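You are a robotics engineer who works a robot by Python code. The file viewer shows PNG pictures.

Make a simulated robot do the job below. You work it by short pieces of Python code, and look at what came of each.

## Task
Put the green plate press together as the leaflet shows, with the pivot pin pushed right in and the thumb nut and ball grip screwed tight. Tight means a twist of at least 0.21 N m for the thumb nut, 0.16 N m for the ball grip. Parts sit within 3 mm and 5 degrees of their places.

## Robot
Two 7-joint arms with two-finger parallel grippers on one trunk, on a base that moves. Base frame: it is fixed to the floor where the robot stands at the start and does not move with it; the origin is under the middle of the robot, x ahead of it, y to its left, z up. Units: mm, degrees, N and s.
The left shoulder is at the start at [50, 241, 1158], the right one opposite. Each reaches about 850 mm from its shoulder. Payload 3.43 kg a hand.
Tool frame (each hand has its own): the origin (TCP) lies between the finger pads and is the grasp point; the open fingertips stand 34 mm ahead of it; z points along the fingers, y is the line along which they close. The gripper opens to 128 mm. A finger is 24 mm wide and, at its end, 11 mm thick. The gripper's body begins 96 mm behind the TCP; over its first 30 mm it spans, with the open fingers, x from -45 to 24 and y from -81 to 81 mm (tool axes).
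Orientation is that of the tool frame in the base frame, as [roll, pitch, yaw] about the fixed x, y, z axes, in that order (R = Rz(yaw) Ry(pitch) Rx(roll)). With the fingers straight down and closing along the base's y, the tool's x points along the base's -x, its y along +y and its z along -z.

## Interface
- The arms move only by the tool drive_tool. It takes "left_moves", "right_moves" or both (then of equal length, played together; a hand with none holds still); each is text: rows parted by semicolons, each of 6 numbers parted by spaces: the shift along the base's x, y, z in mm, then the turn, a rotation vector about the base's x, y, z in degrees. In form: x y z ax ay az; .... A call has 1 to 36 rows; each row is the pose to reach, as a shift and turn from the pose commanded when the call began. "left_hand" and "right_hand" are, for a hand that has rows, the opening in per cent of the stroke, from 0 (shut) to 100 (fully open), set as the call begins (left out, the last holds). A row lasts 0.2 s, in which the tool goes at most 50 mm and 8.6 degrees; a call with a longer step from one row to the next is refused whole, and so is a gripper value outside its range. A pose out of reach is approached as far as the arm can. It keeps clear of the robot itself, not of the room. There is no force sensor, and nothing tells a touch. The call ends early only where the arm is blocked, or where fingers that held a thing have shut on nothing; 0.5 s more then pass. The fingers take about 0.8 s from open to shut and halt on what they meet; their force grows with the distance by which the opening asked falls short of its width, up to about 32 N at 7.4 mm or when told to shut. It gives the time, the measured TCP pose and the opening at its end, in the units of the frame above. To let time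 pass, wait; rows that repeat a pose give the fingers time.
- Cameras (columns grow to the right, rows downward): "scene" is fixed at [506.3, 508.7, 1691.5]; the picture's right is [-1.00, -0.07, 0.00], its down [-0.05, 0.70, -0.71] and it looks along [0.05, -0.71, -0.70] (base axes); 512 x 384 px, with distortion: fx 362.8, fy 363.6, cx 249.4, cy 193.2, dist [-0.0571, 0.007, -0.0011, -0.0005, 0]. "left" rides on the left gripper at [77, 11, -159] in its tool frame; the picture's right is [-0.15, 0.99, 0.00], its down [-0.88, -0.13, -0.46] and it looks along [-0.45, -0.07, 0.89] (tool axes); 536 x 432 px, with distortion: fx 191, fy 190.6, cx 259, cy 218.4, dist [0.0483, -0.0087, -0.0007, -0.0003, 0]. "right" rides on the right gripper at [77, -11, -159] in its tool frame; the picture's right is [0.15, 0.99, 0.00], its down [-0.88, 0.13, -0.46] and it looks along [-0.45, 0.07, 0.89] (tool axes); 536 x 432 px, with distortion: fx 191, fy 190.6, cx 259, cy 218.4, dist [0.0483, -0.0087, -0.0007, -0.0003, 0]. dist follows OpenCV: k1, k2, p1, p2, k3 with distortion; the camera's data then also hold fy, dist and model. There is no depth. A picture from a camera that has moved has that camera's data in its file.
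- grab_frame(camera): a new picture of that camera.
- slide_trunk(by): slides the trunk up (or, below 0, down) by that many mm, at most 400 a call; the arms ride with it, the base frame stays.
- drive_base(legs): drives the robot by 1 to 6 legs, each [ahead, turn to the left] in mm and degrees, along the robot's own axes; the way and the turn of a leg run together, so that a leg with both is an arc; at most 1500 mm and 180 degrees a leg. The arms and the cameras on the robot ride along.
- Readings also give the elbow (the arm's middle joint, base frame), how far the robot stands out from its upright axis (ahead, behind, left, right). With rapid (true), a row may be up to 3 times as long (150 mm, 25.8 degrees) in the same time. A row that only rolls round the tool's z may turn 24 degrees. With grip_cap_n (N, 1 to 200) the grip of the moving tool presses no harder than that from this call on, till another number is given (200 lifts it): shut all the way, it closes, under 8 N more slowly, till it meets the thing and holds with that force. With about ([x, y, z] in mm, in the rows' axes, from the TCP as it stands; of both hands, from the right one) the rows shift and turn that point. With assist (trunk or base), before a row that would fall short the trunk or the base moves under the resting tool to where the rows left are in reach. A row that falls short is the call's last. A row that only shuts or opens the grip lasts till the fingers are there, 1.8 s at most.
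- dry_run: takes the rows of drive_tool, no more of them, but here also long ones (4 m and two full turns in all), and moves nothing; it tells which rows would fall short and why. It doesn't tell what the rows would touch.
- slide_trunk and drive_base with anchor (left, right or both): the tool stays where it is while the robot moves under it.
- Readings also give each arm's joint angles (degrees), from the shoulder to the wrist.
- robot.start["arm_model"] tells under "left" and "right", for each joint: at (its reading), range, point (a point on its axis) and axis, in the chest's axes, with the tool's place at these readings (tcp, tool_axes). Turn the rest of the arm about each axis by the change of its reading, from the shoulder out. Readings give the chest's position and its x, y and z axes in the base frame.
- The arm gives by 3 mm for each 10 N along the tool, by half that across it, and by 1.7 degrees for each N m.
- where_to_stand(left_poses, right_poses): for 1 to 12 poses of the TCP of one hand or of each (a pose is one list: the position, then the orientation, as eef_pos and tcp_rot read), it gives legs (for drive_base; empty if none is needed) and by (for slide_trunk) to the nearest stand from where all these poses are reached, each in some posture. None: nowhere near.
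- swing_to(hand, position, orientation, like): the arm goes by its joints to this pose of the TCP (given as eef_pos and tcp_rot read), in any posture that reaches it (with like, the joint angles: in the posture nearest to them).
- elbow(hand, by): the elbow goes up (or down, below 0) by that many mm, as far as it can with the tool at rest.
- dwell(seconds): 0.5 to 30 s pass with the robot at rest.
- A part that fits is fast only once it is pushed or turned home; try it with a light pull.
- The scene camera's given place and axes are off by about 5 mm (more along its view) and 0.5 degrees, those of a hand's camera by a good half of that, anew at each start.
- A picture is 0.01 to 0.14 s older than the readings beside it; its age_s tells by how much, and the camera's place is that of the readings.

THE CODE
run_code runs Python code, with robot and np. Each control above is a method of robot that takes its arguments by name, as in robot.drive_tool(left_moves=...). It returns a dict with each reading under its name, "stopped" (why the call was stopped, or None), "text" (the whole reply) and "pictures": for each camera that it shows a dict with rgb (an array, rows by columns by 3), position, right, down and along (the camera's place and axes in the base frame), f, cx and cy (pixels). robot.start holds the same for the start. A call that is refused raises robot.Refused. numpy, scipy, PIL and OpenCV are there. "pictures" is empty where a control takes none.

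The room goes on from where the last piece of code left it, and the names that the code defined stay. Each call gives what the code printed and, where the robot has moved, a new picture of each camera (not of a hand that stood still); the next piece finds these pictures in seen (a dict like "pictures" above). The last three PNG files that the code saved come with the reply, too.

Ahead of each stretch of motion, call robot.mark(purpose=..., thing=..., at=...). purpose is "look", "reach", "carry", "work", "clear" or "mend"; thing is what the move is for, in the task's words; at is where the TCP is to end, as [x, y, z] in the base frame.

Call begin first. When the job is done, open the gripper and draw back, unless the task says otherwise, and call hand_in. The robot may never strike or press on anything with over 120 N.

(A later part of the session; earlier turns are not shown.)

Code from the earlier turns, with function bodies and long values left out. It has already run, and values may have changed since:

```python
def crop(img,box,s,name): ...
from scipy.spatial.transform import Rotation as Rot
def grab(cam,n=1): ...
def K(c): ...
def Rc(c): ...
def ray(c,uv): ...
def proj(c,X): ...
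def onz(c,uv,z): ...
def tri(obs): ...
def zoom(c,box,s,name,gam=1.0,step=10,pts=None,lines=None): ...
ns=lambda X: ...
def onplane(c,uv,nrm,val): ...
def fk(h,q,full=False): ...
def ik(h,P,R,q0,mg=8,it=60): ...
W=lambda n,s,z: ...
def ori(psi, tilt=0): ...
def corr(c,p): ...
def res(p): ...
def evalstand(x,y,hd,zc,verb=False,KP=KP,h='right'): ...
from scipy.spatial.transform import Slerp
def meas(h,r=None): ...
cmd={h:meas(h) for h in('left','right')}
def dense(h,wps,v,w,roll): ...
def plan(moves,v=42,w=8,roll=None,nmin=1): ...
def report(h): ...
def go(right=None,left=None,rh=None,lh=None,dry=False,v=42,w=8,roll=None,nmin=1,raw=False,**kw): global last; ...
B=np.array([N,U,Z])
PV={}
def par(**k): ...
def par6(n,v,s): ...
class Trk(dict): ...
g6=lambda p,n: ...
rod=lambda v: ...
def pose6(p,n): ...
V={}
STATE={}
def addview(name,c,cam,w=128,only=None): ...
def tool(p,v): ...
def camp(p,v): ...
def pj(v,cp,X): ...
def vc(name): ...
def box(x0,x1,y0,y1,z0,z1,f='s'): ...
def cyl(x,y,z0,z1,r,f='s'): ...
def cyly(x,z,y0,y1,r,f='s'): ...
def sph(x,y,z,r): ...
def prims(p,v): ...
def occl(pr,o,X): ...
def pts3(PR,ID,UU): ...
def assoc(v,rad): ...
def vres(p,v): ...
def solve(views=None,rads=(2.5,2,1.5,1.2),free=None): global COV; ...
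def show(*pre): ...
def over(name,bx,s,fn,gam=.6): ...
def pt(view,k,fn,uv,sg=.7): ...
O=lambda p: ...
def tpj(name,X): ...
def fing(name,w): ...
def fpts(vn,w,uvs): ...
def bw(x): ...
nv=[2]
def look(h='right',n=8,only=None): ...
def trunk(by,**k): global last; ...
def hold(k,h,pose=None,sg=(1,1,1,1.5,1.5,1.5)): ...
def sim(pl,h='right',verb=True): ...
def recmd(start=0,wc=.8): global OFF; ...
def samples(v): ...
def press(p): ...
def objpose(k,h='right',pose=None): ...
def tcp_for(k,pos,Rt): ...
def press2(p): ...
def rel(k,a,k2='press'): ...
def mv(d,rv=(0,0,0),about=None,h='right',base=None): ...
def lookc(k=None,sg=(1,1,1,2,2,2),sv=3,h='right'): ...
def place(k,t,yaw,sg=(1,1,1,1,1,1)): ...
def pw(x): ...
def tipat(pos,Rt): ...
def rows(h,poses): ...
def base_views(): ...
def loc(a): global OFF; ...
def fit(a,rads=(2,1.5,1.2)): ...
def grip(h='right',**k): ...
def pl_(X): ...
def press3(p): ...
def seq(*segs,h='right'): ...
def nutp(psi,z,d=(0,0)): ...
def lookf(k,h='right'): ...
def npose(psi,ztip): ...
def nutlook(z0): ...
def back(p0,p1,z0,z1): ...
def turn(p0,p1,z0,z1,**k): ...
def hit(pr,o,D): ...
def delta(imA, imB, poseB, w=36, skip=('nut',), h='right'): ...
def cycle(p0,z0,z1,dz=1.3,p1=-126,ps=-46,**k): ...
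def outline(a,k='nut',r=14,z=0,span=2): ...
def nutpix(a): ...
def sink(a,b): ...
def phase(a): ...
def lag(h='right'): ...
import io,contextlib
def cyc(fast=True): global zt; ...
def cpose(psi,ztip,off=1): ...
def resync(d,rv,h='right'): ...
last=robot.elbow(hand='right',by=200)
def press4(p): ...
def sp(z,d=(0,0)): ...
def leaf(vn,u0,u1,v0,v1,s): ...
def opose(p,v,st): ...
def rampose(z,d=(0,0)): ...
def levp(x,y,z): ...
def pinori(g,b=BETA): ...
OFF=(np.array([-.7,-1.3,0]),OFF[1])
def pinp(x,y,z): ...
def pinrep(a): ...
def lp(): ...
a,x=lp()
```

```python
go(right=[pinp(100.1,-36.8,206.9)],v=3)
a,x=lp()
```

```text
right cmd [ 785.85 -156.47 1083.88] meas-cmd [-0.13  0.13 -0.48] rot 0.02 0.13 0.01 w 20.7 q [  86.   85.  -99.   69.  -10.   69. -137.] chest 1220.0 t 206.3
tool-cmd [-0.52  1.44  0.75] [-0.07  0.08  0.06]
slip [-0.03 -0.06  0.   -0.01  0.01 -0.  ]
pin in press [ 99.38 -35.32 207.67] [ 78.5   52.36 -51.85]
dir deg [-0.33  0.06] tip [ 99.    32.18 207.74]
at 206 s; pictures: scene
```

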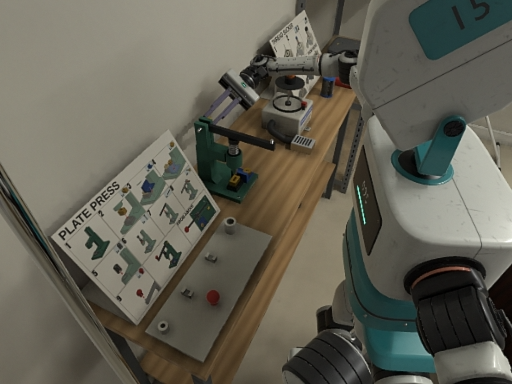

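```python
robot.mark(purpose='clear',thing='pivot pin',at=list(mv([0,-30,5])[0]))
go(right=[pinp(99.8,-34.6,207.1)],rh=46)
nm='Ppin';par6(nm,list(pw([99.8,-35.2,207.2]))+[90,0,0],(.5,1,.5,.3,.3,.01));STATE['pin']=(nm,)
place('lever',pw([100,.3,207]),PV['Tpress_5'],sg=(.7,.7,.3,.5,.5,.7))
OFF=(np.array([-1,-.8,-.2]),OFF[1]*0)
tb=pose6(PV,'Tball')[0];RB=ori(178);sl=Slerp([0,1],Rot.from_matrix([cmd['right'][1],RB]))
pl=seq(([mv([-4,-28,6])],dict(v=16)),([tipat(pw([45,-70,275]),sl(.33).as_matrix()),tipat(pw([-40,70,270]),sl(.62).as_matrix()),tipat(tb+[0,0,58],RB)],{}))
stud=pw([-120,0,217.8])
go(right=pl+[tipat(tb+[0,0,-9],RB),tipat([560,40,1100],RB),tipat(stud+[0,0,45],RB),tipat(stud+[0,0,20],RB)]+[tipat(stud+[0,0,20],ori(p_)) for p_ in(120,60,0,-60,-80,-90,-100,-110)],raw=True,dry=True);print(len(pl))
sim({'right':pl[::3]+[tipat([560,40,1100],RB),tipat(stud+[0,0,45],RB),tipat(stud+[0,0,20],RB)]})
robot.mark(purpose='reach',thing='ball grip',at=list(tipat(tb+[0,0,-9],RB)[0]))
go(right=pl,raw=True)
a=look();fit(a);show('Tball','b_');over(a,(210,120,310,230),8,'a.png')
```

```text
right cmd [ 785.61 -154.26 1084.08] meas-cmd [-1.85 -0.37 -0.58] rot 0.02 0.13 0.02 w 46.4 q [  86.   86.  -99.   70.  -10.   69. -137.] chest 1220.0 t 207.6
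32 rows every row is in reach
20
[  86.   86.  -99.   68.  -10.   71. -137.] 0.001 elbow [ 436. -382. 1214.] d 529
[  96.   87.  -93.   67.  -30.   84. -129.] 0.0 elbow [ 433. -384. 1223.] d 531
[ 106.   85.  -86.   79.  -49.   94. -120.] 0.0 elbow [ 440. -380. 1234.] d 495
[ 110.   77.  -84.  101.  -58.   92. -104.] 0.0 elbow [ 472. -356. 1252.] d 419
[107.  62. -89. 110. -67.  84. -92.] 0.0 elbow [ 527. -299. 1267.] d 381
[103.  40. -94. 107. -76.  80. -81.] 0.0 elbow [ 579. -191. 1277.] d 393
[ 99.  14. -99.  92. -81.  80. -78.] 0.0 elbow [ 586.  -52. 1267.] d 454
[117.  51. -91. 118. -66.  99. -88.] 0.0 elbow [ 543. -254. 1314.] d 349
[ 122.   74.  -88.  120.  -65.  113. -106.] 0.0 elbow [ 473. -352. 1275.] d 340
[ 120.   76.  -90.  123.  -67.  110. -106.] 0.0 elbow [ 468. -357. 1266.] d 328
right cmd [550.85 291.68 978.43] meas-cmd [-2.78 -1.76 -0.03] rot -0.31 -0.29 -0.10 w 46.4 q [  98.    5. -101.   84.  -81.   81.  -79.] chest 1220.2 t 212.2
R85 camtool-cmd [-1.86 -2.41 -0.11]
{'R85': (559, 0.13)}
{'S65': (57, 0.09), 'R66': (773, 0.17), 'R68': (786, 0.18), 'R75': (431, 0.18), 'R76': (517, 0.16), 'R77': (1158, 0.16), 'R79': (1179, 0.09), 'R85': (553, 0.09)}
loc [-2.33 -1.99 -0.4 ] [-0.32 -0.24 -0.06]
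Tball _0=549.86(0.2) _1=290.91(0.2) _2=886.38(0.3)
b_ R=16.09(0.0) r=9.83(0.1) h=26.48(0.2)
at 212 s; pictures: scene, right, a.png
```

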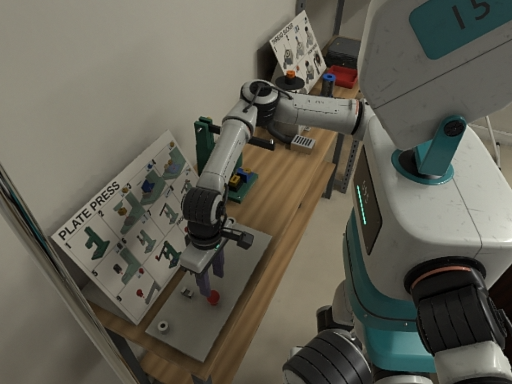

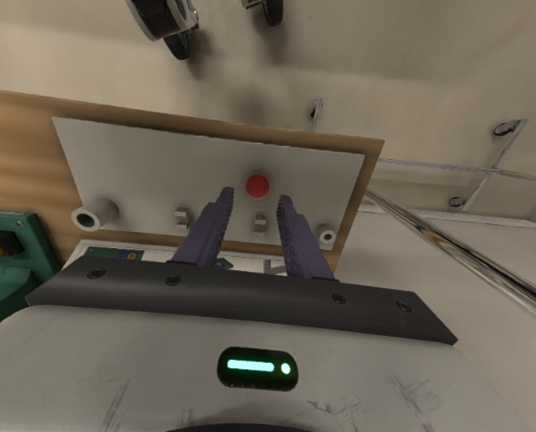

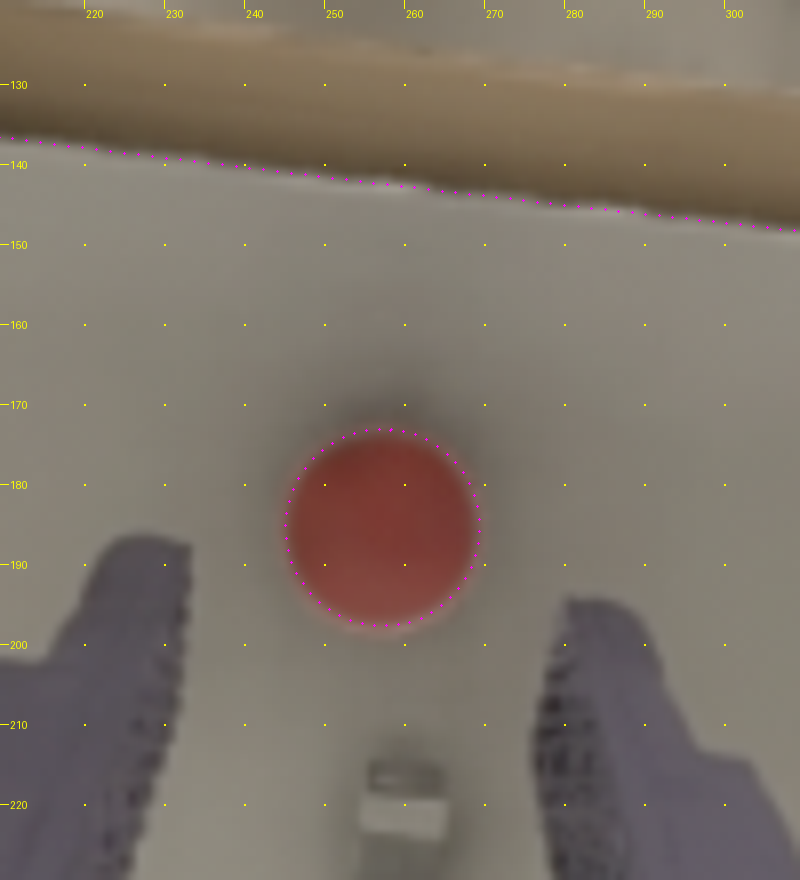

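```python
tb=pose6(PV,'Tball')[0];OFF=(np.array([-1.9,-1.5,-.3]),OFF[1]);RBc=rod(bw([.25,.2,0]))@RB
go(right=[tipat(tb+[0,0,-12],RBc)],v=22)
grip()
hold('ball','right',(cmd['right'][0]+bw(OFF[0]),RB),sg=(1.2,1.2,.5,.3,.3,.01))
a=look();fit(a);show('Hball')
if 27<last['right_width']<34:
    OFF=(np.array([-1,-.5,0]),OFF[1]*0)
    robot.mark(purpose='carry',thing='ball grip',at=list(tipat(stud+[0,0,20],RB)[0]))
    go(right=seq(([mv([0,0,36])],dict(v=18)),([tipat([562,40,1095],RB),tipat(stud+[3,46,32],ori(185))],{})),raw=True)
    a=look();sa=look('scene',12,only=['lever','ball']);V[sa]['link']={'right':a};V[sa]['contact']=True
    fit(a);show('Hball',STATE['lever'][0],'l_s');rel('lever',a);rel('ball',a,'lever');over(a,(170,160,300,270),8,'a.png');over(sa,(185,100,300,175),10,'b.png')
```

```text
right cmd [551.88 292.26 908.68] meas-cmd [-1.42 -1.61 -0.98] rot -0.15 -0.30 -0.10 w 46.4 q [  92.    4. -107.   82.  -85.   74.  -79.] chest 1217.7 t 213.5
right cmd [551.88 292.26 908.68] meas-cmd [-1.89 -1.79 -1.08] rot -0.15 -0.30 -0.00 w 31.8 q [  92.    4. -107.   82.  -85.   74.  -79.] chest 1217.7 t 214.7
R86 camtool-cmd [-1.57 -1.98 -0.17]
{'R86': (381, 0.14)}
{'R66': (771, 0.17), 'R68': (786, 0.18), 'R75': (431, 0.18), 'R76': (517, 0.16), 'R77': (1162, 0.16), 'R79': (1178, 0.09), 'R85': (553, 0.09), 'R86': (377, 0.15)}
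loc [-1.23 -1.35 -0.73] [-0.08 -0.27 -0.09]
Hball 85_0=-0.24(0.4) 85_1=0.20(0.4) 85_2=-21.97(0.5) 85_3=-0.00(0.3) 85_4=-0.00(0.3)
right cmd [ 574.95  -51.94 1152.57] meas-cmd [-0.94 -0.75 -2.07] rot -0.16 -0.42 -0.10 w 31.8 q [ 121.   67.  -90.  120.  -65.  108. -107.] chest 1218.9 t 217.6
R87 camtool-cmd [-3.31 -0.01 -0.74]
{'R87': (427, 0.13)}
{'R68': (785, 0.18), 'R75': (431, 0.18), 'R76': (518, 0.16), 'R77': (1163, 0.16), 'R79': (1184, 0.09), 'R85': (554, 0.09), 'R86': (376, 0.17), 'R87': (438, 0.09)}
loc [-1.9  -0.39 -0.37] [ 0.09 -0.31 -0.11]
Hball 85_0=-0.31(0.3) 85_1=0.31(0.2) 85_2=-21.92(0.5) 85_3=-0.00(0.3) 85_4=-0.00(0.3)
Plever84 _0=791.20(0.5) _1=-97.22(0.7) _2=1075.79(0.3) _3=0.02(0.5) _4=0.22(0.4) _5=-0.32(0.2)
l_s x=-219.90(0.3) r=4.32(0.2) h=5.92(0.4)
lever in press [100.27   0.34 206.95] [ 0.02  0.22 -0.53]
ball in lever [-218.82   44.02   53.64] [ 0.04 -0.52  7.2 ]
at 218 s; pictures: scene, right, a.png, b.png
```

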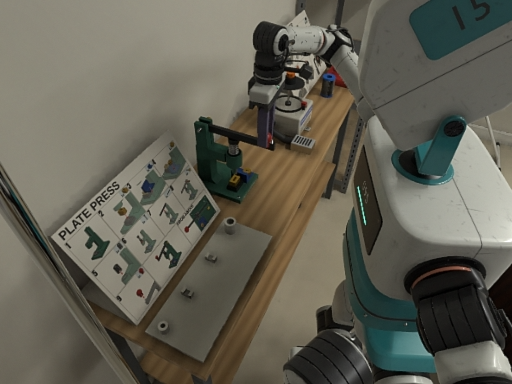

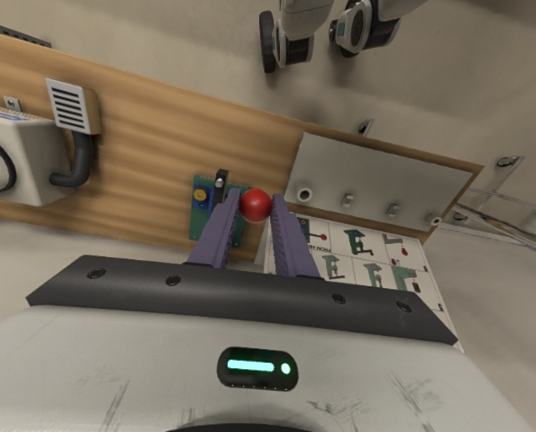

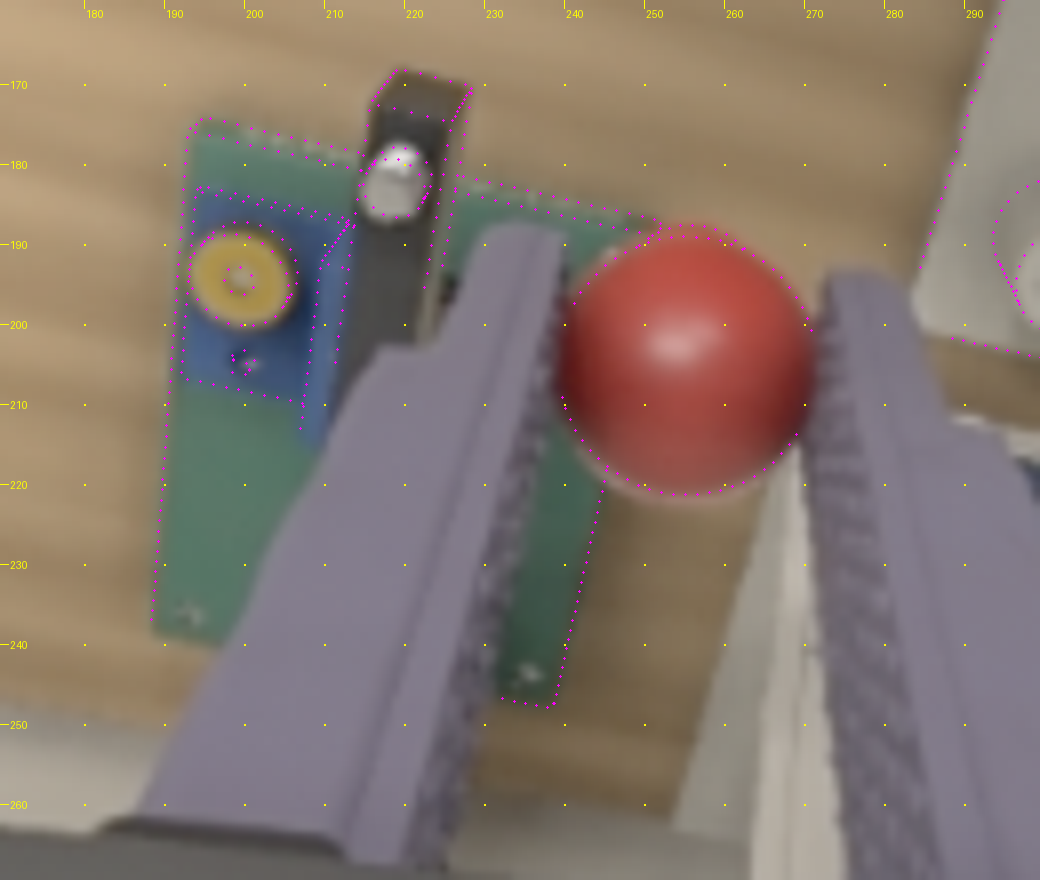

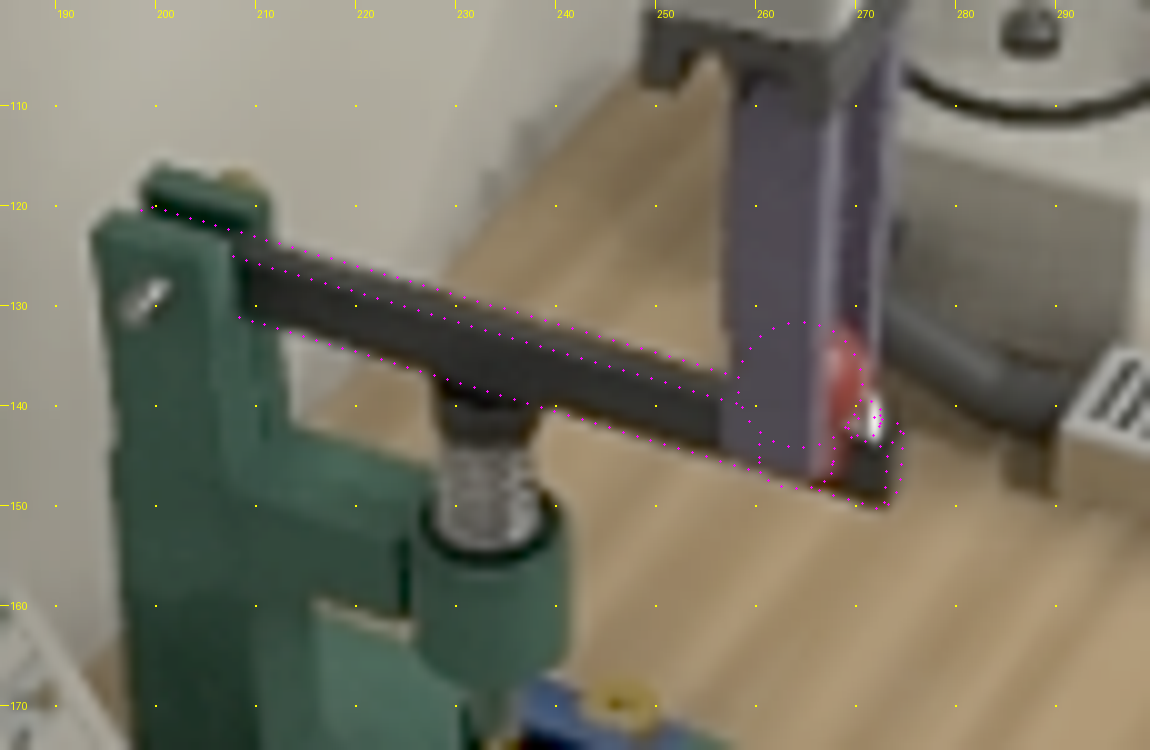

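```python
def lw(x):
    t,R=pose6(PV,STATE['lever'][0]);return t+R@np.array(x,float)
RC=rod(bw([0,.33,0]))
def ballp(psi,z,d=(0,0)):
    Rt=ori(psi);return(bw(lw([-219.9+d[0],d[1],z+21.95])-OFF[0]),RC@Rt)
OFF=(np.array([-1.7,-.4,-.5]),OFF[1])
go(right=[ballp(205,53),ballp(205,51)],v=16)
a=look();recmd(wc=.5);solve([a],free=['v'+a+'_'],rads=(3,2.5,2,1.5,1.2));loc(a);x=rel('ball',a,'lever');over(a,(190,160,320,270),8,'a.png')
zoom(grab('scene',12),(250,110,300,160),16,'b.png',.6)
```

```text
right cmd [ 573.28  -95.64 1150.07] meas-cmd [-1.3  -0.01 -1.97] rot 0.05 0.03 -0.10 w 31.8 q [ 119.   76.  -88.  122.  -66.  112. -133.] chest 1218.9 t 218.8
R89 camtool-cmd [-1.5  -1.12 -0.41]
{'R89': (336, 0.08)}
loc [-1.69  0.05 -1.03] [ 0.05 -0.09 -0.14]
ball in lever [-220.31    0.6    50.5 ] [ 0.03  0.01 27.17]
at 219 s; pictures: scene, right, a.png, b.png
```

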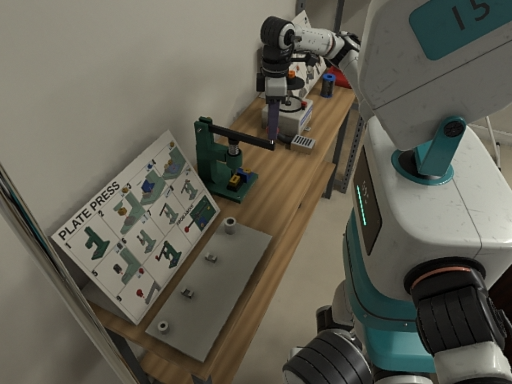

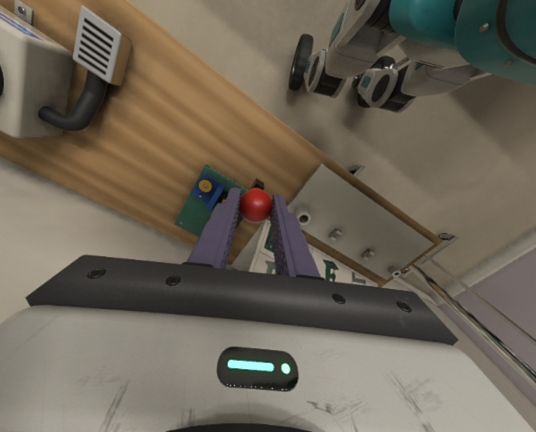

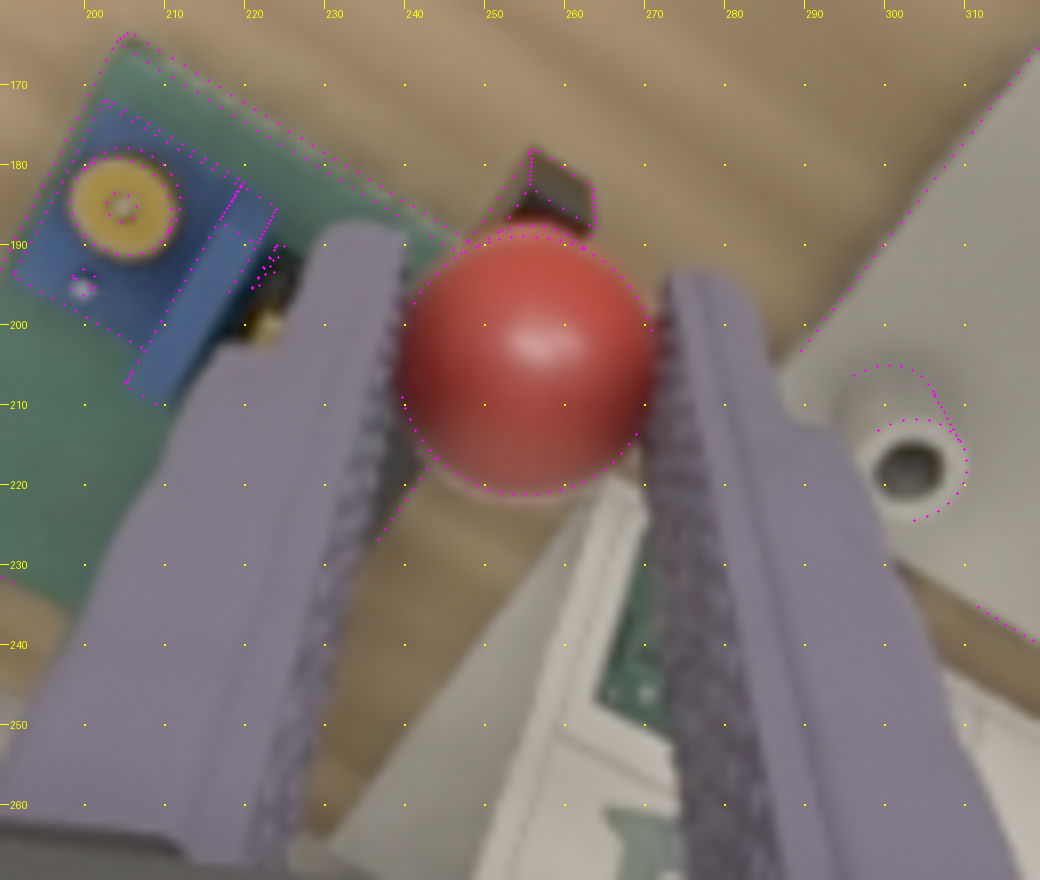

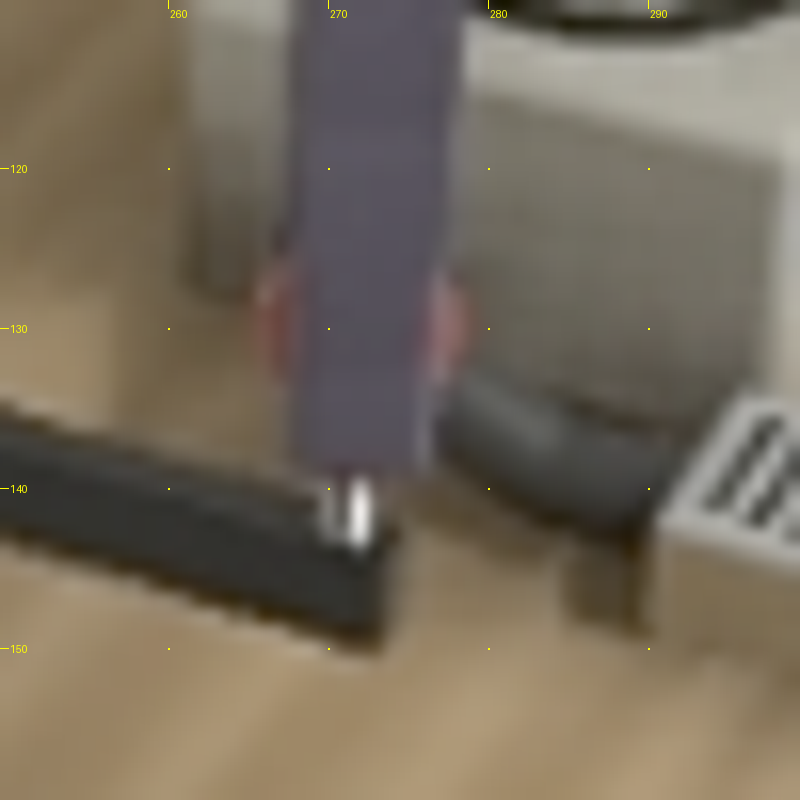

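```python
go(right=[ballp(205,49,(.2,0)),ballp(205,41.5,(.2,0))],v=2.5)
def lb():
    with contextlib.redirect_stdout(io.StringIO()) as f:
        st=STATE['ball'];nm='Hball%d'%(nv[0]+1);par6(nm,g6(PV,st[0]),(1,1,1,2,2,.01));STATE['ball']=(nm,)+st[1:]
        a=look();V[a]['contact']=True;ln='Plv%d'%nv[0];par6(ln,g6(PV,STATE['lever'][0]),(.2,.2,.05,.01,.05,.7));V[a]['state']['lever']=(ln,)
        par6('v'+a,[0]*6,[.8]*3+[.2,.2,.6]);solve([a],free=['v'+a+'_',nm+'_',ln+'_'],rads=(3,2.5,2,1.5,1.2))
    tp,tR=tool(PV,V[a]);print(a,'tool-cmd',tp-ns(cmd['right'][0])-OFF[0],Rot.from_matrix(tR@(B@cmd['right'][1]).T).as_rotvec(degrees=True),'in hand',g6(PV,nm),'lever yaw %.2f'%PV[ln+'_5']);return a,rel('ball',a,'lever')
a,x=lb();over(a,(210,160,300,240),9,'a.png')
```

```text
right cmd [ 573.43  -96.09 1141.09] meas-cmd [-0.93 -0.87 -0.99] rot 0.01 0.12 -0.20 w 31.8 q [ 118.   76.  -88.  122.  -67.  110. -133.] chest 1218.9 t 220.0
R90 tool-cmd [ 1.09 -0.34  0.62] [ 0.04  0.09 -0.26] in hand [ -0.33   0.32 -21.85  -0.    -0.    -0.  ] lever yaw -0.10
ball in lever [-219.1     0.63   42.23] [ 0.06  0.19 26.84]
at 220 s; pictures: scene, right, a.png
```

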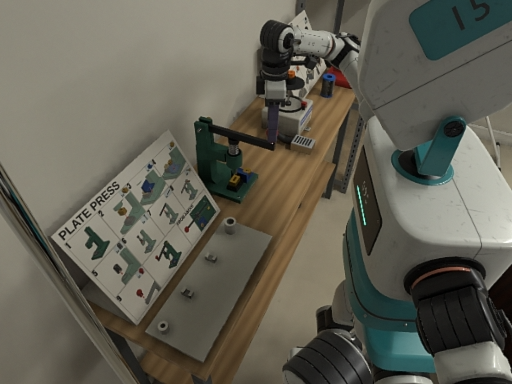

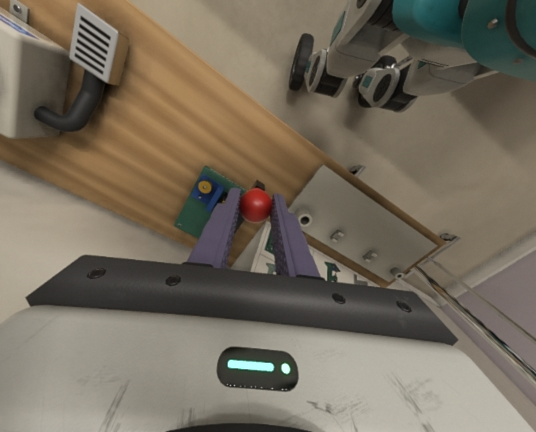

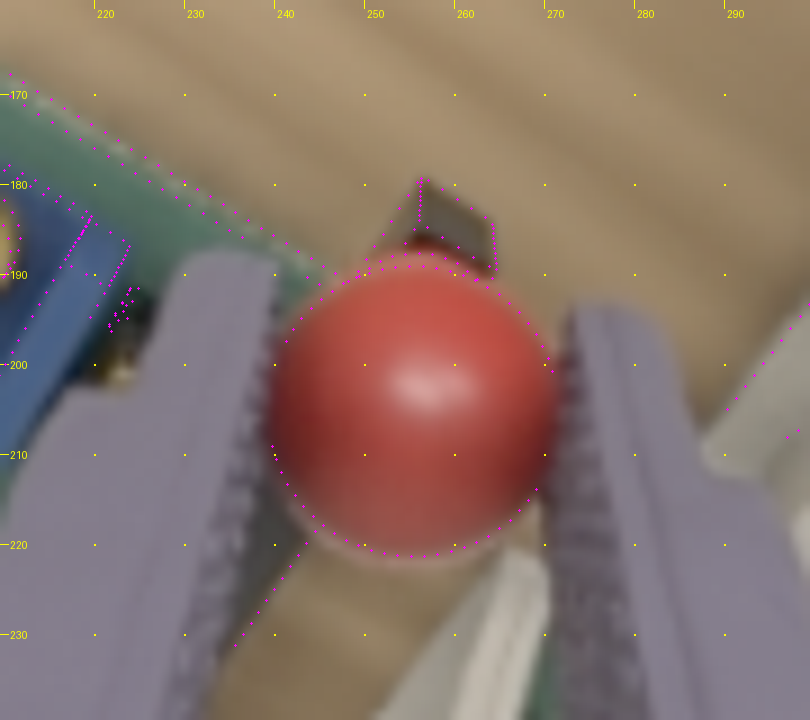

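```python
OFF=(np.array([-1.0,-.1,-.6]),OFF[1]);RC=rod(bw([0,.25,0]))
go(right=[ballp(205,39.6)],v=2.5)
a,x=lb()
```

```text
right cmd [ 572.53  -95.94 1138.77] meas-cmd [-1.67 -0.7  -1.47] rot 0.18 -0.17 -0.30 w 31.8 q [ 118.   76.  -88.  123.  -68.  110. -133.] chest 1218.9 t 220.6
R91 tool-cmd [0.34 0.21 0.45] [-0.02 -0.11 -0.34] in hand [ -0.36   0.32 -21.81  -0.    -0.    -0.  ] lever yaw -0.24
ball in lever [-219.96    0.63   40.2 ] [-0.06 -0.06 26.9 ]
at 221 s; pictures: scene
```

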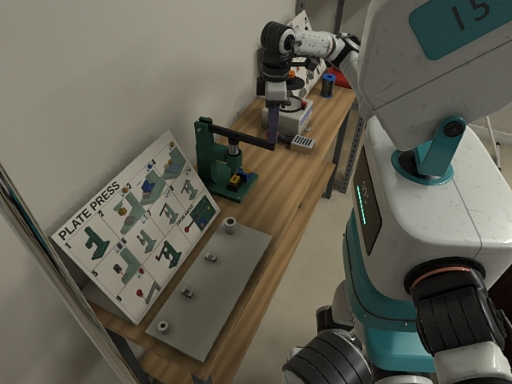

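```python
go(right=[ballp(205,37.7)],v=2.5)
a,x=lb();over(a,(210,160,300,240),9,'a.png')
sa=look('scene',12,only=['lever','ball']);V[sa]['link']={'right':a};V[sa]['contact']=True;over(sa,(185,100,300,175),10,'b.png')
```

```text
right cmd [ 572.53  -95.94 1136.87] meas-cmd [-1.76 -0.74 -0.57] rot 0.18 -0.17 -0.30 w 31.8 q [ 118.   77.  -88.  123.  -68.  110. -133.] chest 1219.0 t 221.1
R92 tool-cmd [ 0.08 -0.03  1.12] [ 0.02 -0.18 -0.29] in hand [ -0.38   0.32 -21.72  -0.    -0.    -0.  ] lever yaw -0.16
ball in lever [-220.15    0.67   39.07] [-0.03 -0.14 26.87]
at 221 s; pictures: scene, a.png, b.png
```

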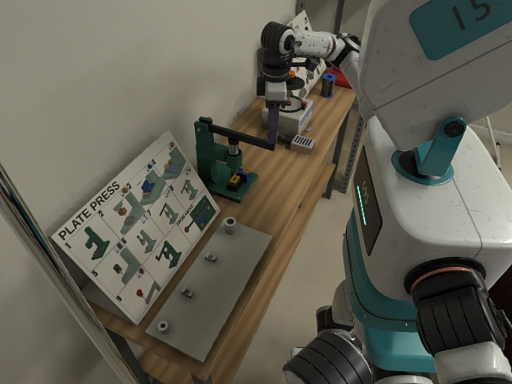

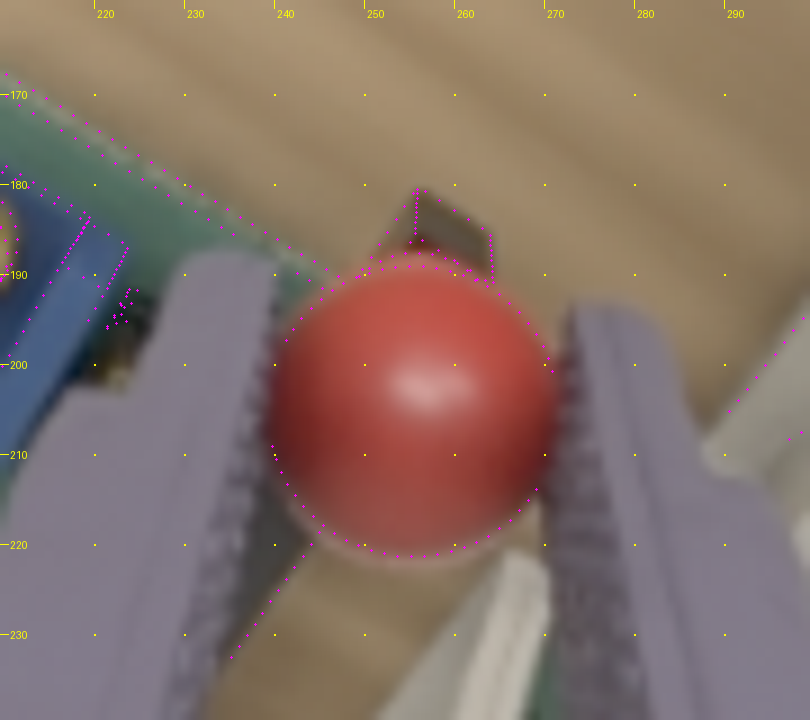

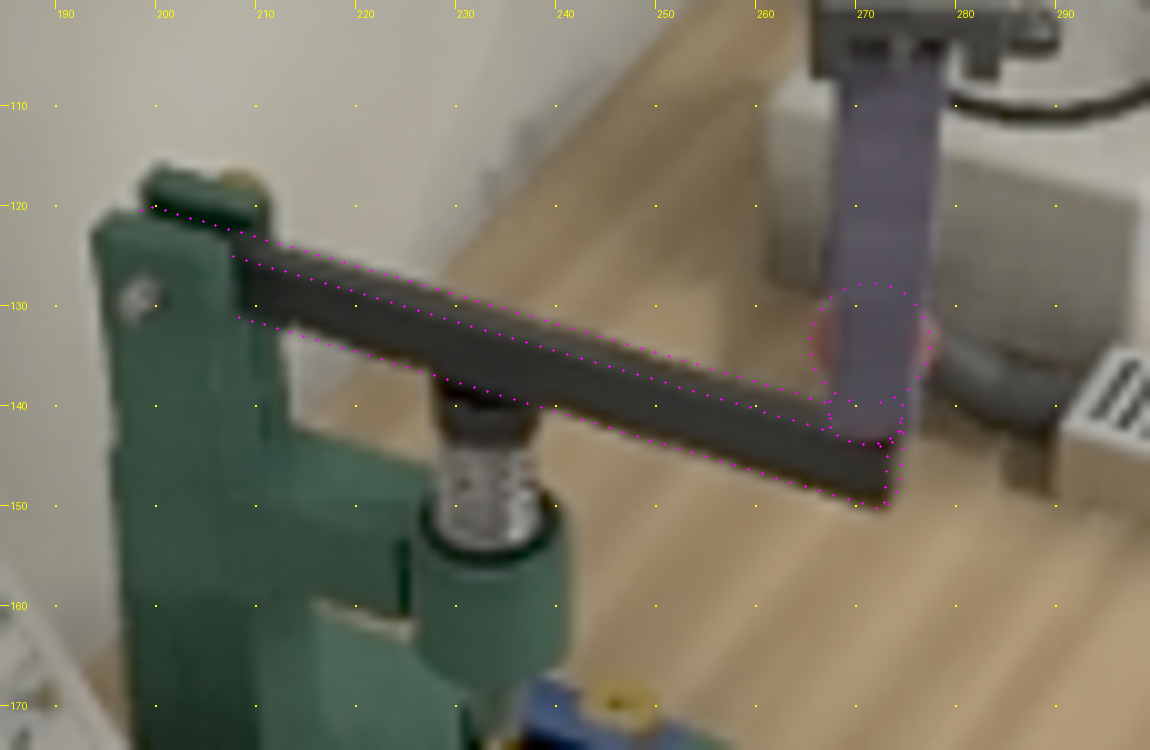

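```python
robot.mark(purpose='work',thing='ball grip',at=list(ballp(-75,37)[0]))
def roll(p0,p1,z,step=20,first=None,**k):
    n=int(np.ceil(abs(p1-p0)/step));pl=[ballp(p_,z) for p_ in np.linspace(p0,p1,n+1)[1:]]
    if np.linalg.norm(pl[0][0]-cmd['right'][0])>.01:
        p0+=np.sign(p1-p0)*6;n=int(np.ceil(abs(p1-p0)/step));pl=[ballp(p_,z) for p_ in np.linspace(p0,p1,n+1)]
    return go(right=pl,raw=True,**k)
roll(205,-75,36.8)
a,x=lb();over(a,(190,130,330,260),7,'a.png')
sa=look('scene',12,only=['lever','ball']);V[sa]['link']={'right':a};V[sa]['contact']=True;over(sa,(235,110,300,165),15,'b.png')
```

```text
right cmd [ 572.52  -95.94 1135.97] meas-cmd [-2.09 -0.98  0.73] rot 0.15 -0.42 -0.20 w 31.8 q [ 131.   76. -104.  123.  -67.  107.  146.] chest 1221.7 t 224.5
R94 tool-cmd [-0.15 -0.4   2.64] [ 0.43 -0.36  0.7 ] in hand [  0.17   0.18 -21.22  -0.    -0.    -0.  ] lever yaw 0.04
ball in lever [-220.21    1.22   40.18] [ -0.03  -0.6  107.66]
at 225 s; pictures: scene, right, a.png, b.png
```

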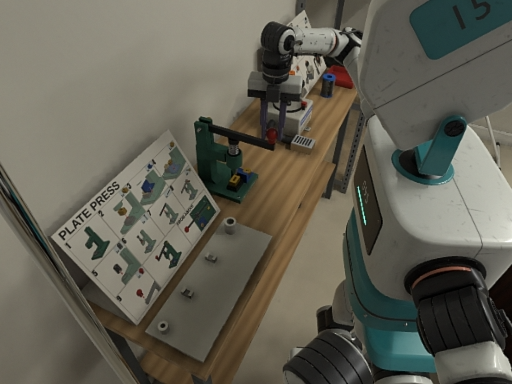

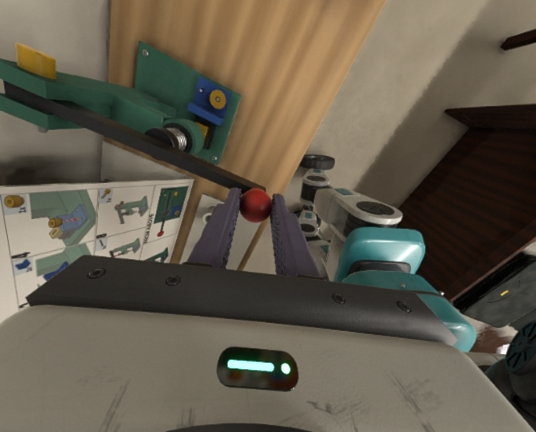

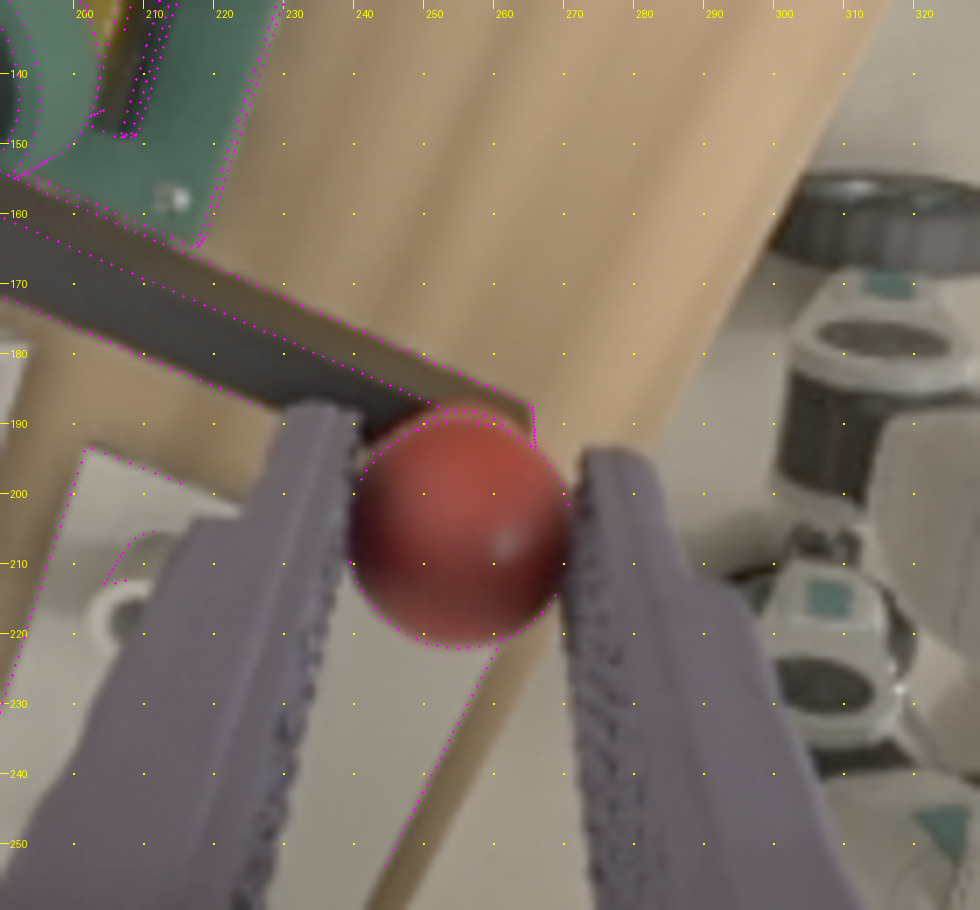

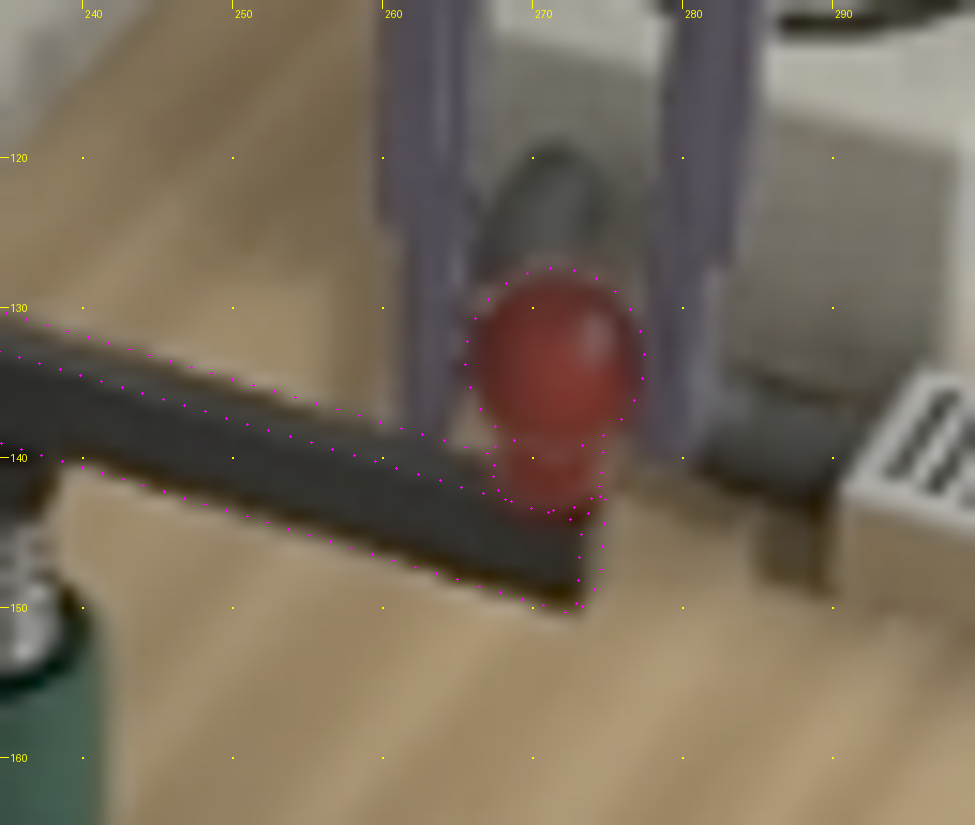

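```python
def ballfree(z0=39):
    with contextlib.redirect_stdout(io.StringIO()) as f:
        nm='Pbl%d'%(nv[0]+1);par6(nm,list(lw([-219.9,0,z0]))+[0,0,0],(1,1,3,.01,.01,.01));STATE['ball']=(nm,)
        ln='Plv%d'%(nv[0]+1);par6(ln,g6(PV,STATE['lever'][0]),(.3,.3,.2,.01,.4,.7))
        a=look(n=8);sa=look('scene',14,only=['lever','ball']);V[sa]['mask']=[(255,100,265,141),(277.5,100,290,142)]
        for n_ in(a,sa):V[n_]['contact']=True;V[n_]['state']['lever']=(ln,)
        par6('v'+a,[0]*6,[.8]*3+[.2,.2,.6]);solve([a,sa],free=['v'+a+'_',nm+'_',ln+'_'],rads=(3,2.5,2,1.5,1.2))
    I=V[sa]['img'][120:150,258:285];w=np.clip(I[...,0]/(I[...,1]+I[...,2]+20)-.85,0,None);yy,xx=np.mgrid[120:150,258:285]
    tp,tR=tool(PV,V[a]);print(a,'free tool-cmd',tp-ns(cmd['right'][0])-OFF[0],Rot.from_matrix(tR@(B@cmd['right'][1]).T).as_rotvec(degrees=True),'lever',g6(PV,ln),'scene centroid %.2f %.2f'%((w*xx).sum()/w.sum(),(w*yy).sum()/w.sum()));return a,rel('ball',a,'lever')
def bcycle(zg,dz=1.3):
    go(right=[ballp(-75,zg+.6)],rh=42)
    a,x=ballfree()
    roll(-75,205,zg,step=23.5);grip()
    hold('ball','right',(cmd['right'][0]+bw(OFF[0]),ori(205)),sg=(1.2,1.2,.5,.3,.3,.01))
    roll(205,-75,zg-dz)
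    return lb()
a,x=bcycle(38.5)
```

```text
right cmd [ 572.53  -95.94 1138.27] meas-cmd [-2.3  -1.27 -1.07] rot 0.04 -0.03 -0.20 w 41.8 q [ 131.   76. -103.  123.  -66.  107.  146.] chest 1221.6 t 225.4
R96 free tool-cmd [-0.44 -0.62  1.04] [ 0.13  0.02 -0.25] lever [ 791.2   -97.38 1075.73    0.02   -0.17    0.03] scene centroid 271.60 135.50
ball in lever [-220.56    0.64   40.61] [-0.02  0.17 -0.03]
right cmd [ 572.53  -95.94 1137.67] meas-cmd [-2.04 -1.39 -1.37] rot 0.05 -0.12 0.20 w 41.8 q [ 119.   77.  -90.  123.  -68.  110. -133.] chest 1219.3 t 228.4
right cmd [ 572.53  -95.94 1137.67] meas-cmd [-1.91 -1.44 -1.27] rot 0.09 -0.21 -0.10 w 31.7 q [ 119.   77.  -90.  123.  -68.  110. -133.] chest 1219.3 t 229.5
right cmd [ 572.52  -95.94 1136.37] meas-cmd [-0.79  0.08 -0.57] rot 0.58 -0.09 -0.00 w 31.7 q [ 128.   77. -100.  123.  -67.  107.  146.] chest 1219.8 t 232.9
R98 tool-cmd [-0.21 -0.49  0.7 ] [ 0.44 -0.15  1.11] in hand [ -0.16  -0.06 -20.59  -0.    -0.    -0.  ] lever yaw 0.01
ball in lever [-220.03    0.87   39.26] [ 0.27 -0.38 81.1 ]
at 233 s; pictures: scene
```

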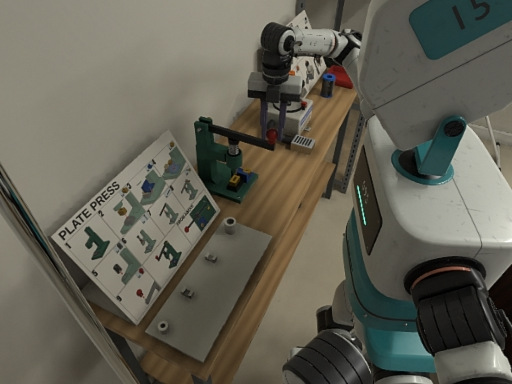

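```python
OFF=(np.array([-1.2,-.5,-.3]),OFF[1])
a,x=bcycle(38.5,1.6)
```

```text
right cmd [ 572.73  -95.54 1137.97] meas-cmd [-1.42 -1.68 -0.37] rot 0.58 -0.09 0.10 w 41.7 q [ 128.   77. -100.  123.  -67.  107.  146.] chest 1219.8 t 233.7
R99 free tool-cmd [-0.06 -0.65  0.72] [ 0.54 -0.14  0.01] lever [ 791.2   -97.51 1075.71    0.02   -0.12   -0.14] scene centroid 271.39 135.79
ball in lever [-220.34    0.73   39.67] [-0.02  0.12  0.14]
right cmd [ 572.73  -95.54 1137.37] meas-cmd [-1.76 -1.38  0.03] rot 0.00 -0.25 0.00 w 41.7 q [ 118.   76.  -89.  123.  -68.  110. -133.] chest 1219.6 t 236.9
right cmd [ 572.73  -95.54 1137.37] meas-cmd [-1.66 -1.34 -0.07] rot 0.00 -0.25 0.00 w 31.9 q [ 118.   76.  -89.  123.  -68.  110. -133.] chest 1219.5 t 237.4
right cmd [ 572.72  -95.54 1135.77] meas-cmd [-0.76  0.2   0.43] rot 0.46 -0.44 -0.00 w 31.8 q [ 132.   77. -104.  123.  -67.  106.  146.] chest 1219.8 t 241.0
R101 tool-cmd [-0.43 -0.57  1.58] [ 0.55 -0.49  0.02] in hand [ -0.18   0.07 -21.65  -0.    -0.    -0.  ] lever yaw -0.00
ball in lever [-220.26    0.71   38.78] [ 0.12 -0.75 80.02]
at 241 s; pictures: scene
```

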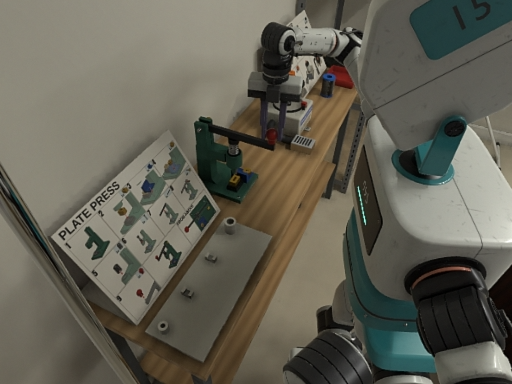

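```python
a,x=bcycle(37.8,1.6)
```

```text
right cmd [ 572.73  -95.54 1137.27] meas-cmd [-0.5   0.62 -1.07] rot 0.14 -0.01 -0.30 w 42.1 q [ 132.   76. -104.  123.  -67.  106.  146.] chest 1219.7 t 241.7
R102 free tool-cmd [ 0.18 -0.26 -0.29] [ 0.24 -0.1  -0.24] lever [ 791.2   -97.54 1075.71    0.02   -0.12   -0.17] scene centroid 271.31 136.13
ball in lever [-220.42    0.63   38.77] [-0.02  0.12  0.17]
right cmd [ 572.73  -95.54 1136.67] meas-cmd [-0.65  0.46  0.03] rot 0.04 -0.34 0.10 w 42.1 q [ 118.   77.  -88.  123.  -68.  110. -133.] chest 1219.8 t 244.7
right cmd [ 572.73  -95.54 1136.67] meas-cmd [-0.61  0.36 -0.07] rot 0.04 -0.34 0.10 w 31.6 q [ 117.   77.  -88.  123.  -68.  110. -133.] chest 1219.8 t 245.7
right cmd [ 572.72  -95.54 1135.07] meas-cmd [-2.17 -0.58  0.33] rot 0.34 -0.37 -0.30 w 31.6 q [ 128.   77. -101.  123.  -67.  107.  146.] chest 1220.0 t 249.2
R104 tool-cmd [-0.21 -0.26  0.81] [ 0.27 -0.47  0.52] in hand [ -0.25  -0.06 -21.82  -0.    -0.    -0.  ] lever yaw 0.06
ball in lever [-219.93    0.97   37.14] [-0.1  -0.54 80.46]
at 249 s; pictures: scene
```

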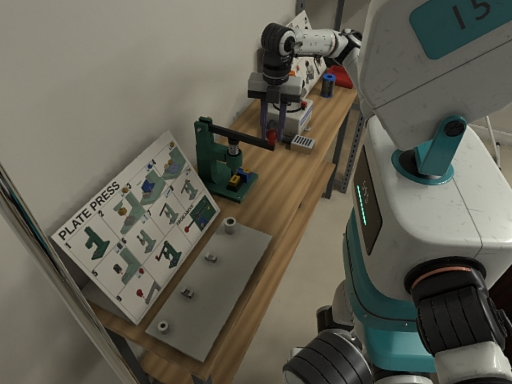

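```python
go(right=[ballp(-75,37.6)],rh=42);a,x=ballfree(38)
roll(-75,205,37.6,step=23.5);grip()
hold('ball','right',(cmd['right'][0]+bw(OFF[0]),ori(205)),sg=(1.2,1.2,.5,.3,.3,.01));lb()
def bpix(a):
    I=V[a]['img'][180:230,232:280];w=np.clip(I[...,0]/(I[...,1]+I[...,2]+20)-.72,0,.12);yy,xx=np.mgrid[180:230,232:280];return np.array([(w*xx).sum(),(w*yy).sum()])/w.sum()
print(bpix('R%d'%nv[0]));psi=205
for i in range(2):
    roll(psi,psi-70,36,step=16);psi-=70;a,x=lb();print(bpix(a))
    if np.linalg.norm(lag()[0][:2]-OFF[0][:2])>2.5:break
```

```text
right cmd [ 572.73  -95.54 1136.47] meas-cmd [-1.77 -0.52 -0.57] rot 0.04 -0.03 0.00 w 41.4 q [ 128.   76. -101.  123.  -67.  107.  146.] chest 1219.9 t 249.9
R105 free tool-cmd [ 0.26 -0.12  0.16] [ 0.11 -0.07 -0.14] lever [ 791.2   -97.33 1075.73    0.02   -0.11   -0.07] scene centroid 271.41 136.55
ball in lever [-220.02    0.58   37.72] [-0.02  0.11  0.07]
right cmd [ 572.73  -95.54 1136.47] meas-cmd [-0.4  -2.35 -0.17] rot 0.09 -0.21 0.10 w 41.4 q [ 117.   77.  -88.  123.  -68.  110. -133.] chest 1220.0 t 252.8
right cmd [ 572.73  -95.54 1136.47] meas-cmd [-0.53 -2.29 -0.17] rot 0.09 -0.21 -0.30 w 31.7 q [ 117.   77.  -88.  123.  -68.  110. -133.] chest 1220.0 t 253.7
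R107 tool-cmd [ 0.53 -0.36 -0.5 ] [ 0.06 -0.15 -0.28] in hand [ -0.6   -0.1  -23.02  -0.     0.    -0.  ] lever yaw -0.05
ball in lever [-219.88    0.6    36.04] [ 0.04 -0.11 -0.23]
[255.68 203.56]
right cmd [ 572.72  -95.54 1134.87] meas-cmd [-0.93 -1.27  0.73] rot 0.21 -0.46 -0.00 w 31.7 q [121.  77. -92. 124. -68. 109. -63.] chest 1219.5 t 255.1
R108 tool-cmd [-0.06 -0.41  1.16] [ 0.18 -0.34  0.48] in hand [ -0.2   -0.43 -22.66  -0.    -0.    -0.  ] lever yaw -0.21
ball in lever [-220.3     0.1    36.45] [  0.32  -0.17 -69.31]
[255.24 203.66]
right cmd [ 572.72  -95.54 1134.87] meas-cmd [-0.76 -1.42  0.93] rot -0.18 -0.39 -0.20 w 31.7 q [124.  76. -96. 123. -68. 108.   7.] chest 1219.5 t 256.5
R109 tool-cmd [ 0.17 -0.52  0.63] [-0.17 -0.36  0.96] in hand [ -0.04  -0.11 -22.41  -0.    -0.    -0.  ] lever yaw -0.38
ball in lever [-219.75   -0.6    36.16] [   0.31   -0.39 -138.66]
[255.72 204.37]
at 257 s; pictures: scene, right
```

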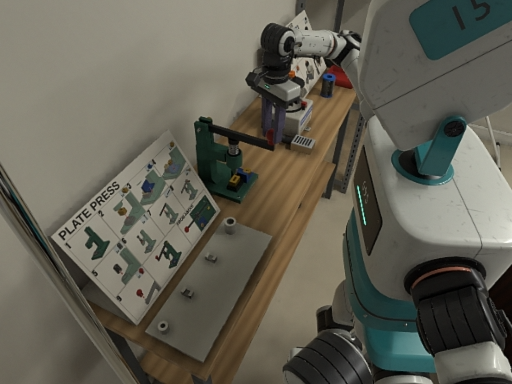

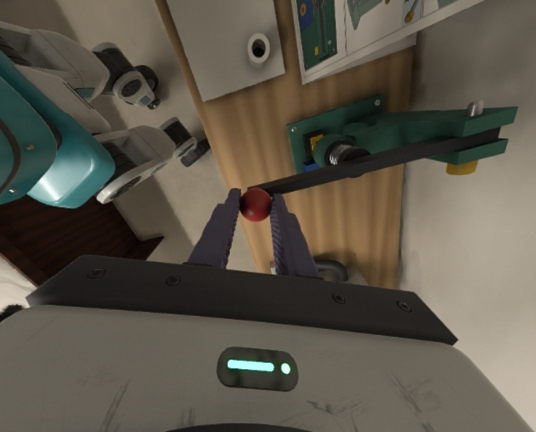

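```python
for i in range(2):
    roll(psi,psi-70,35.5,step=16);psi-=70;a,x=lb();print(bpix(a))
    if np.linalg.norm(lag()[0][:2]-OFF[0][:2])>2.5:break
print([bpix(n_) for n_ in('R92','R94','R98','R101','R104')])
```

```text
right cmd [ 572.72  -95.54 1134.37] meas-cmd [-1.54 -1.08  0.23] rot 0.22 -0.07 -0.30 w 31.7 q [125.  77. -97. 123. -68. 108.  77.] chest 1219.9 t 258.0
R110 tool-cmd [-0.26 -0.61  0.32] [0.2  0.   0.15] in hand [ -0.3   -0.09 -22.12  -0.    -0.    -0.  ] lever yaw -0.10
ball in lever [-219.87    0.29   35.65] [  0.11  -0.21 150.25]
[255.45 204.11]
right cmd [ 572.72  -95.54 1134.37] meas-cmd [-1.17 -0.94  0.53] rot 0.15 -0.42 -0.10 w 31.7 q [ 129.   77. -102.  124.  -67.  107.  146.] chest 1219.3 t 259.3
R111 tool-cmd [-0.58  0.03  1.39] [ 0.31 -0.57  0.8 ] in hand [ -0.42  -0.15 -22.    -0.    -0.    -0.  ] lever yaw -0.00
ball in lever [-220.19    0.9    36.83] [-0.14 -0.65 80.81]
[256.04 202.91]
[array([255.75, 204.3 ]), array([255.86, 203.93]), array([255.91, 204.02]), array([255.83, 203.41]), array([255.89, 203.14])]
at 259 s; pictures: scene, right
```

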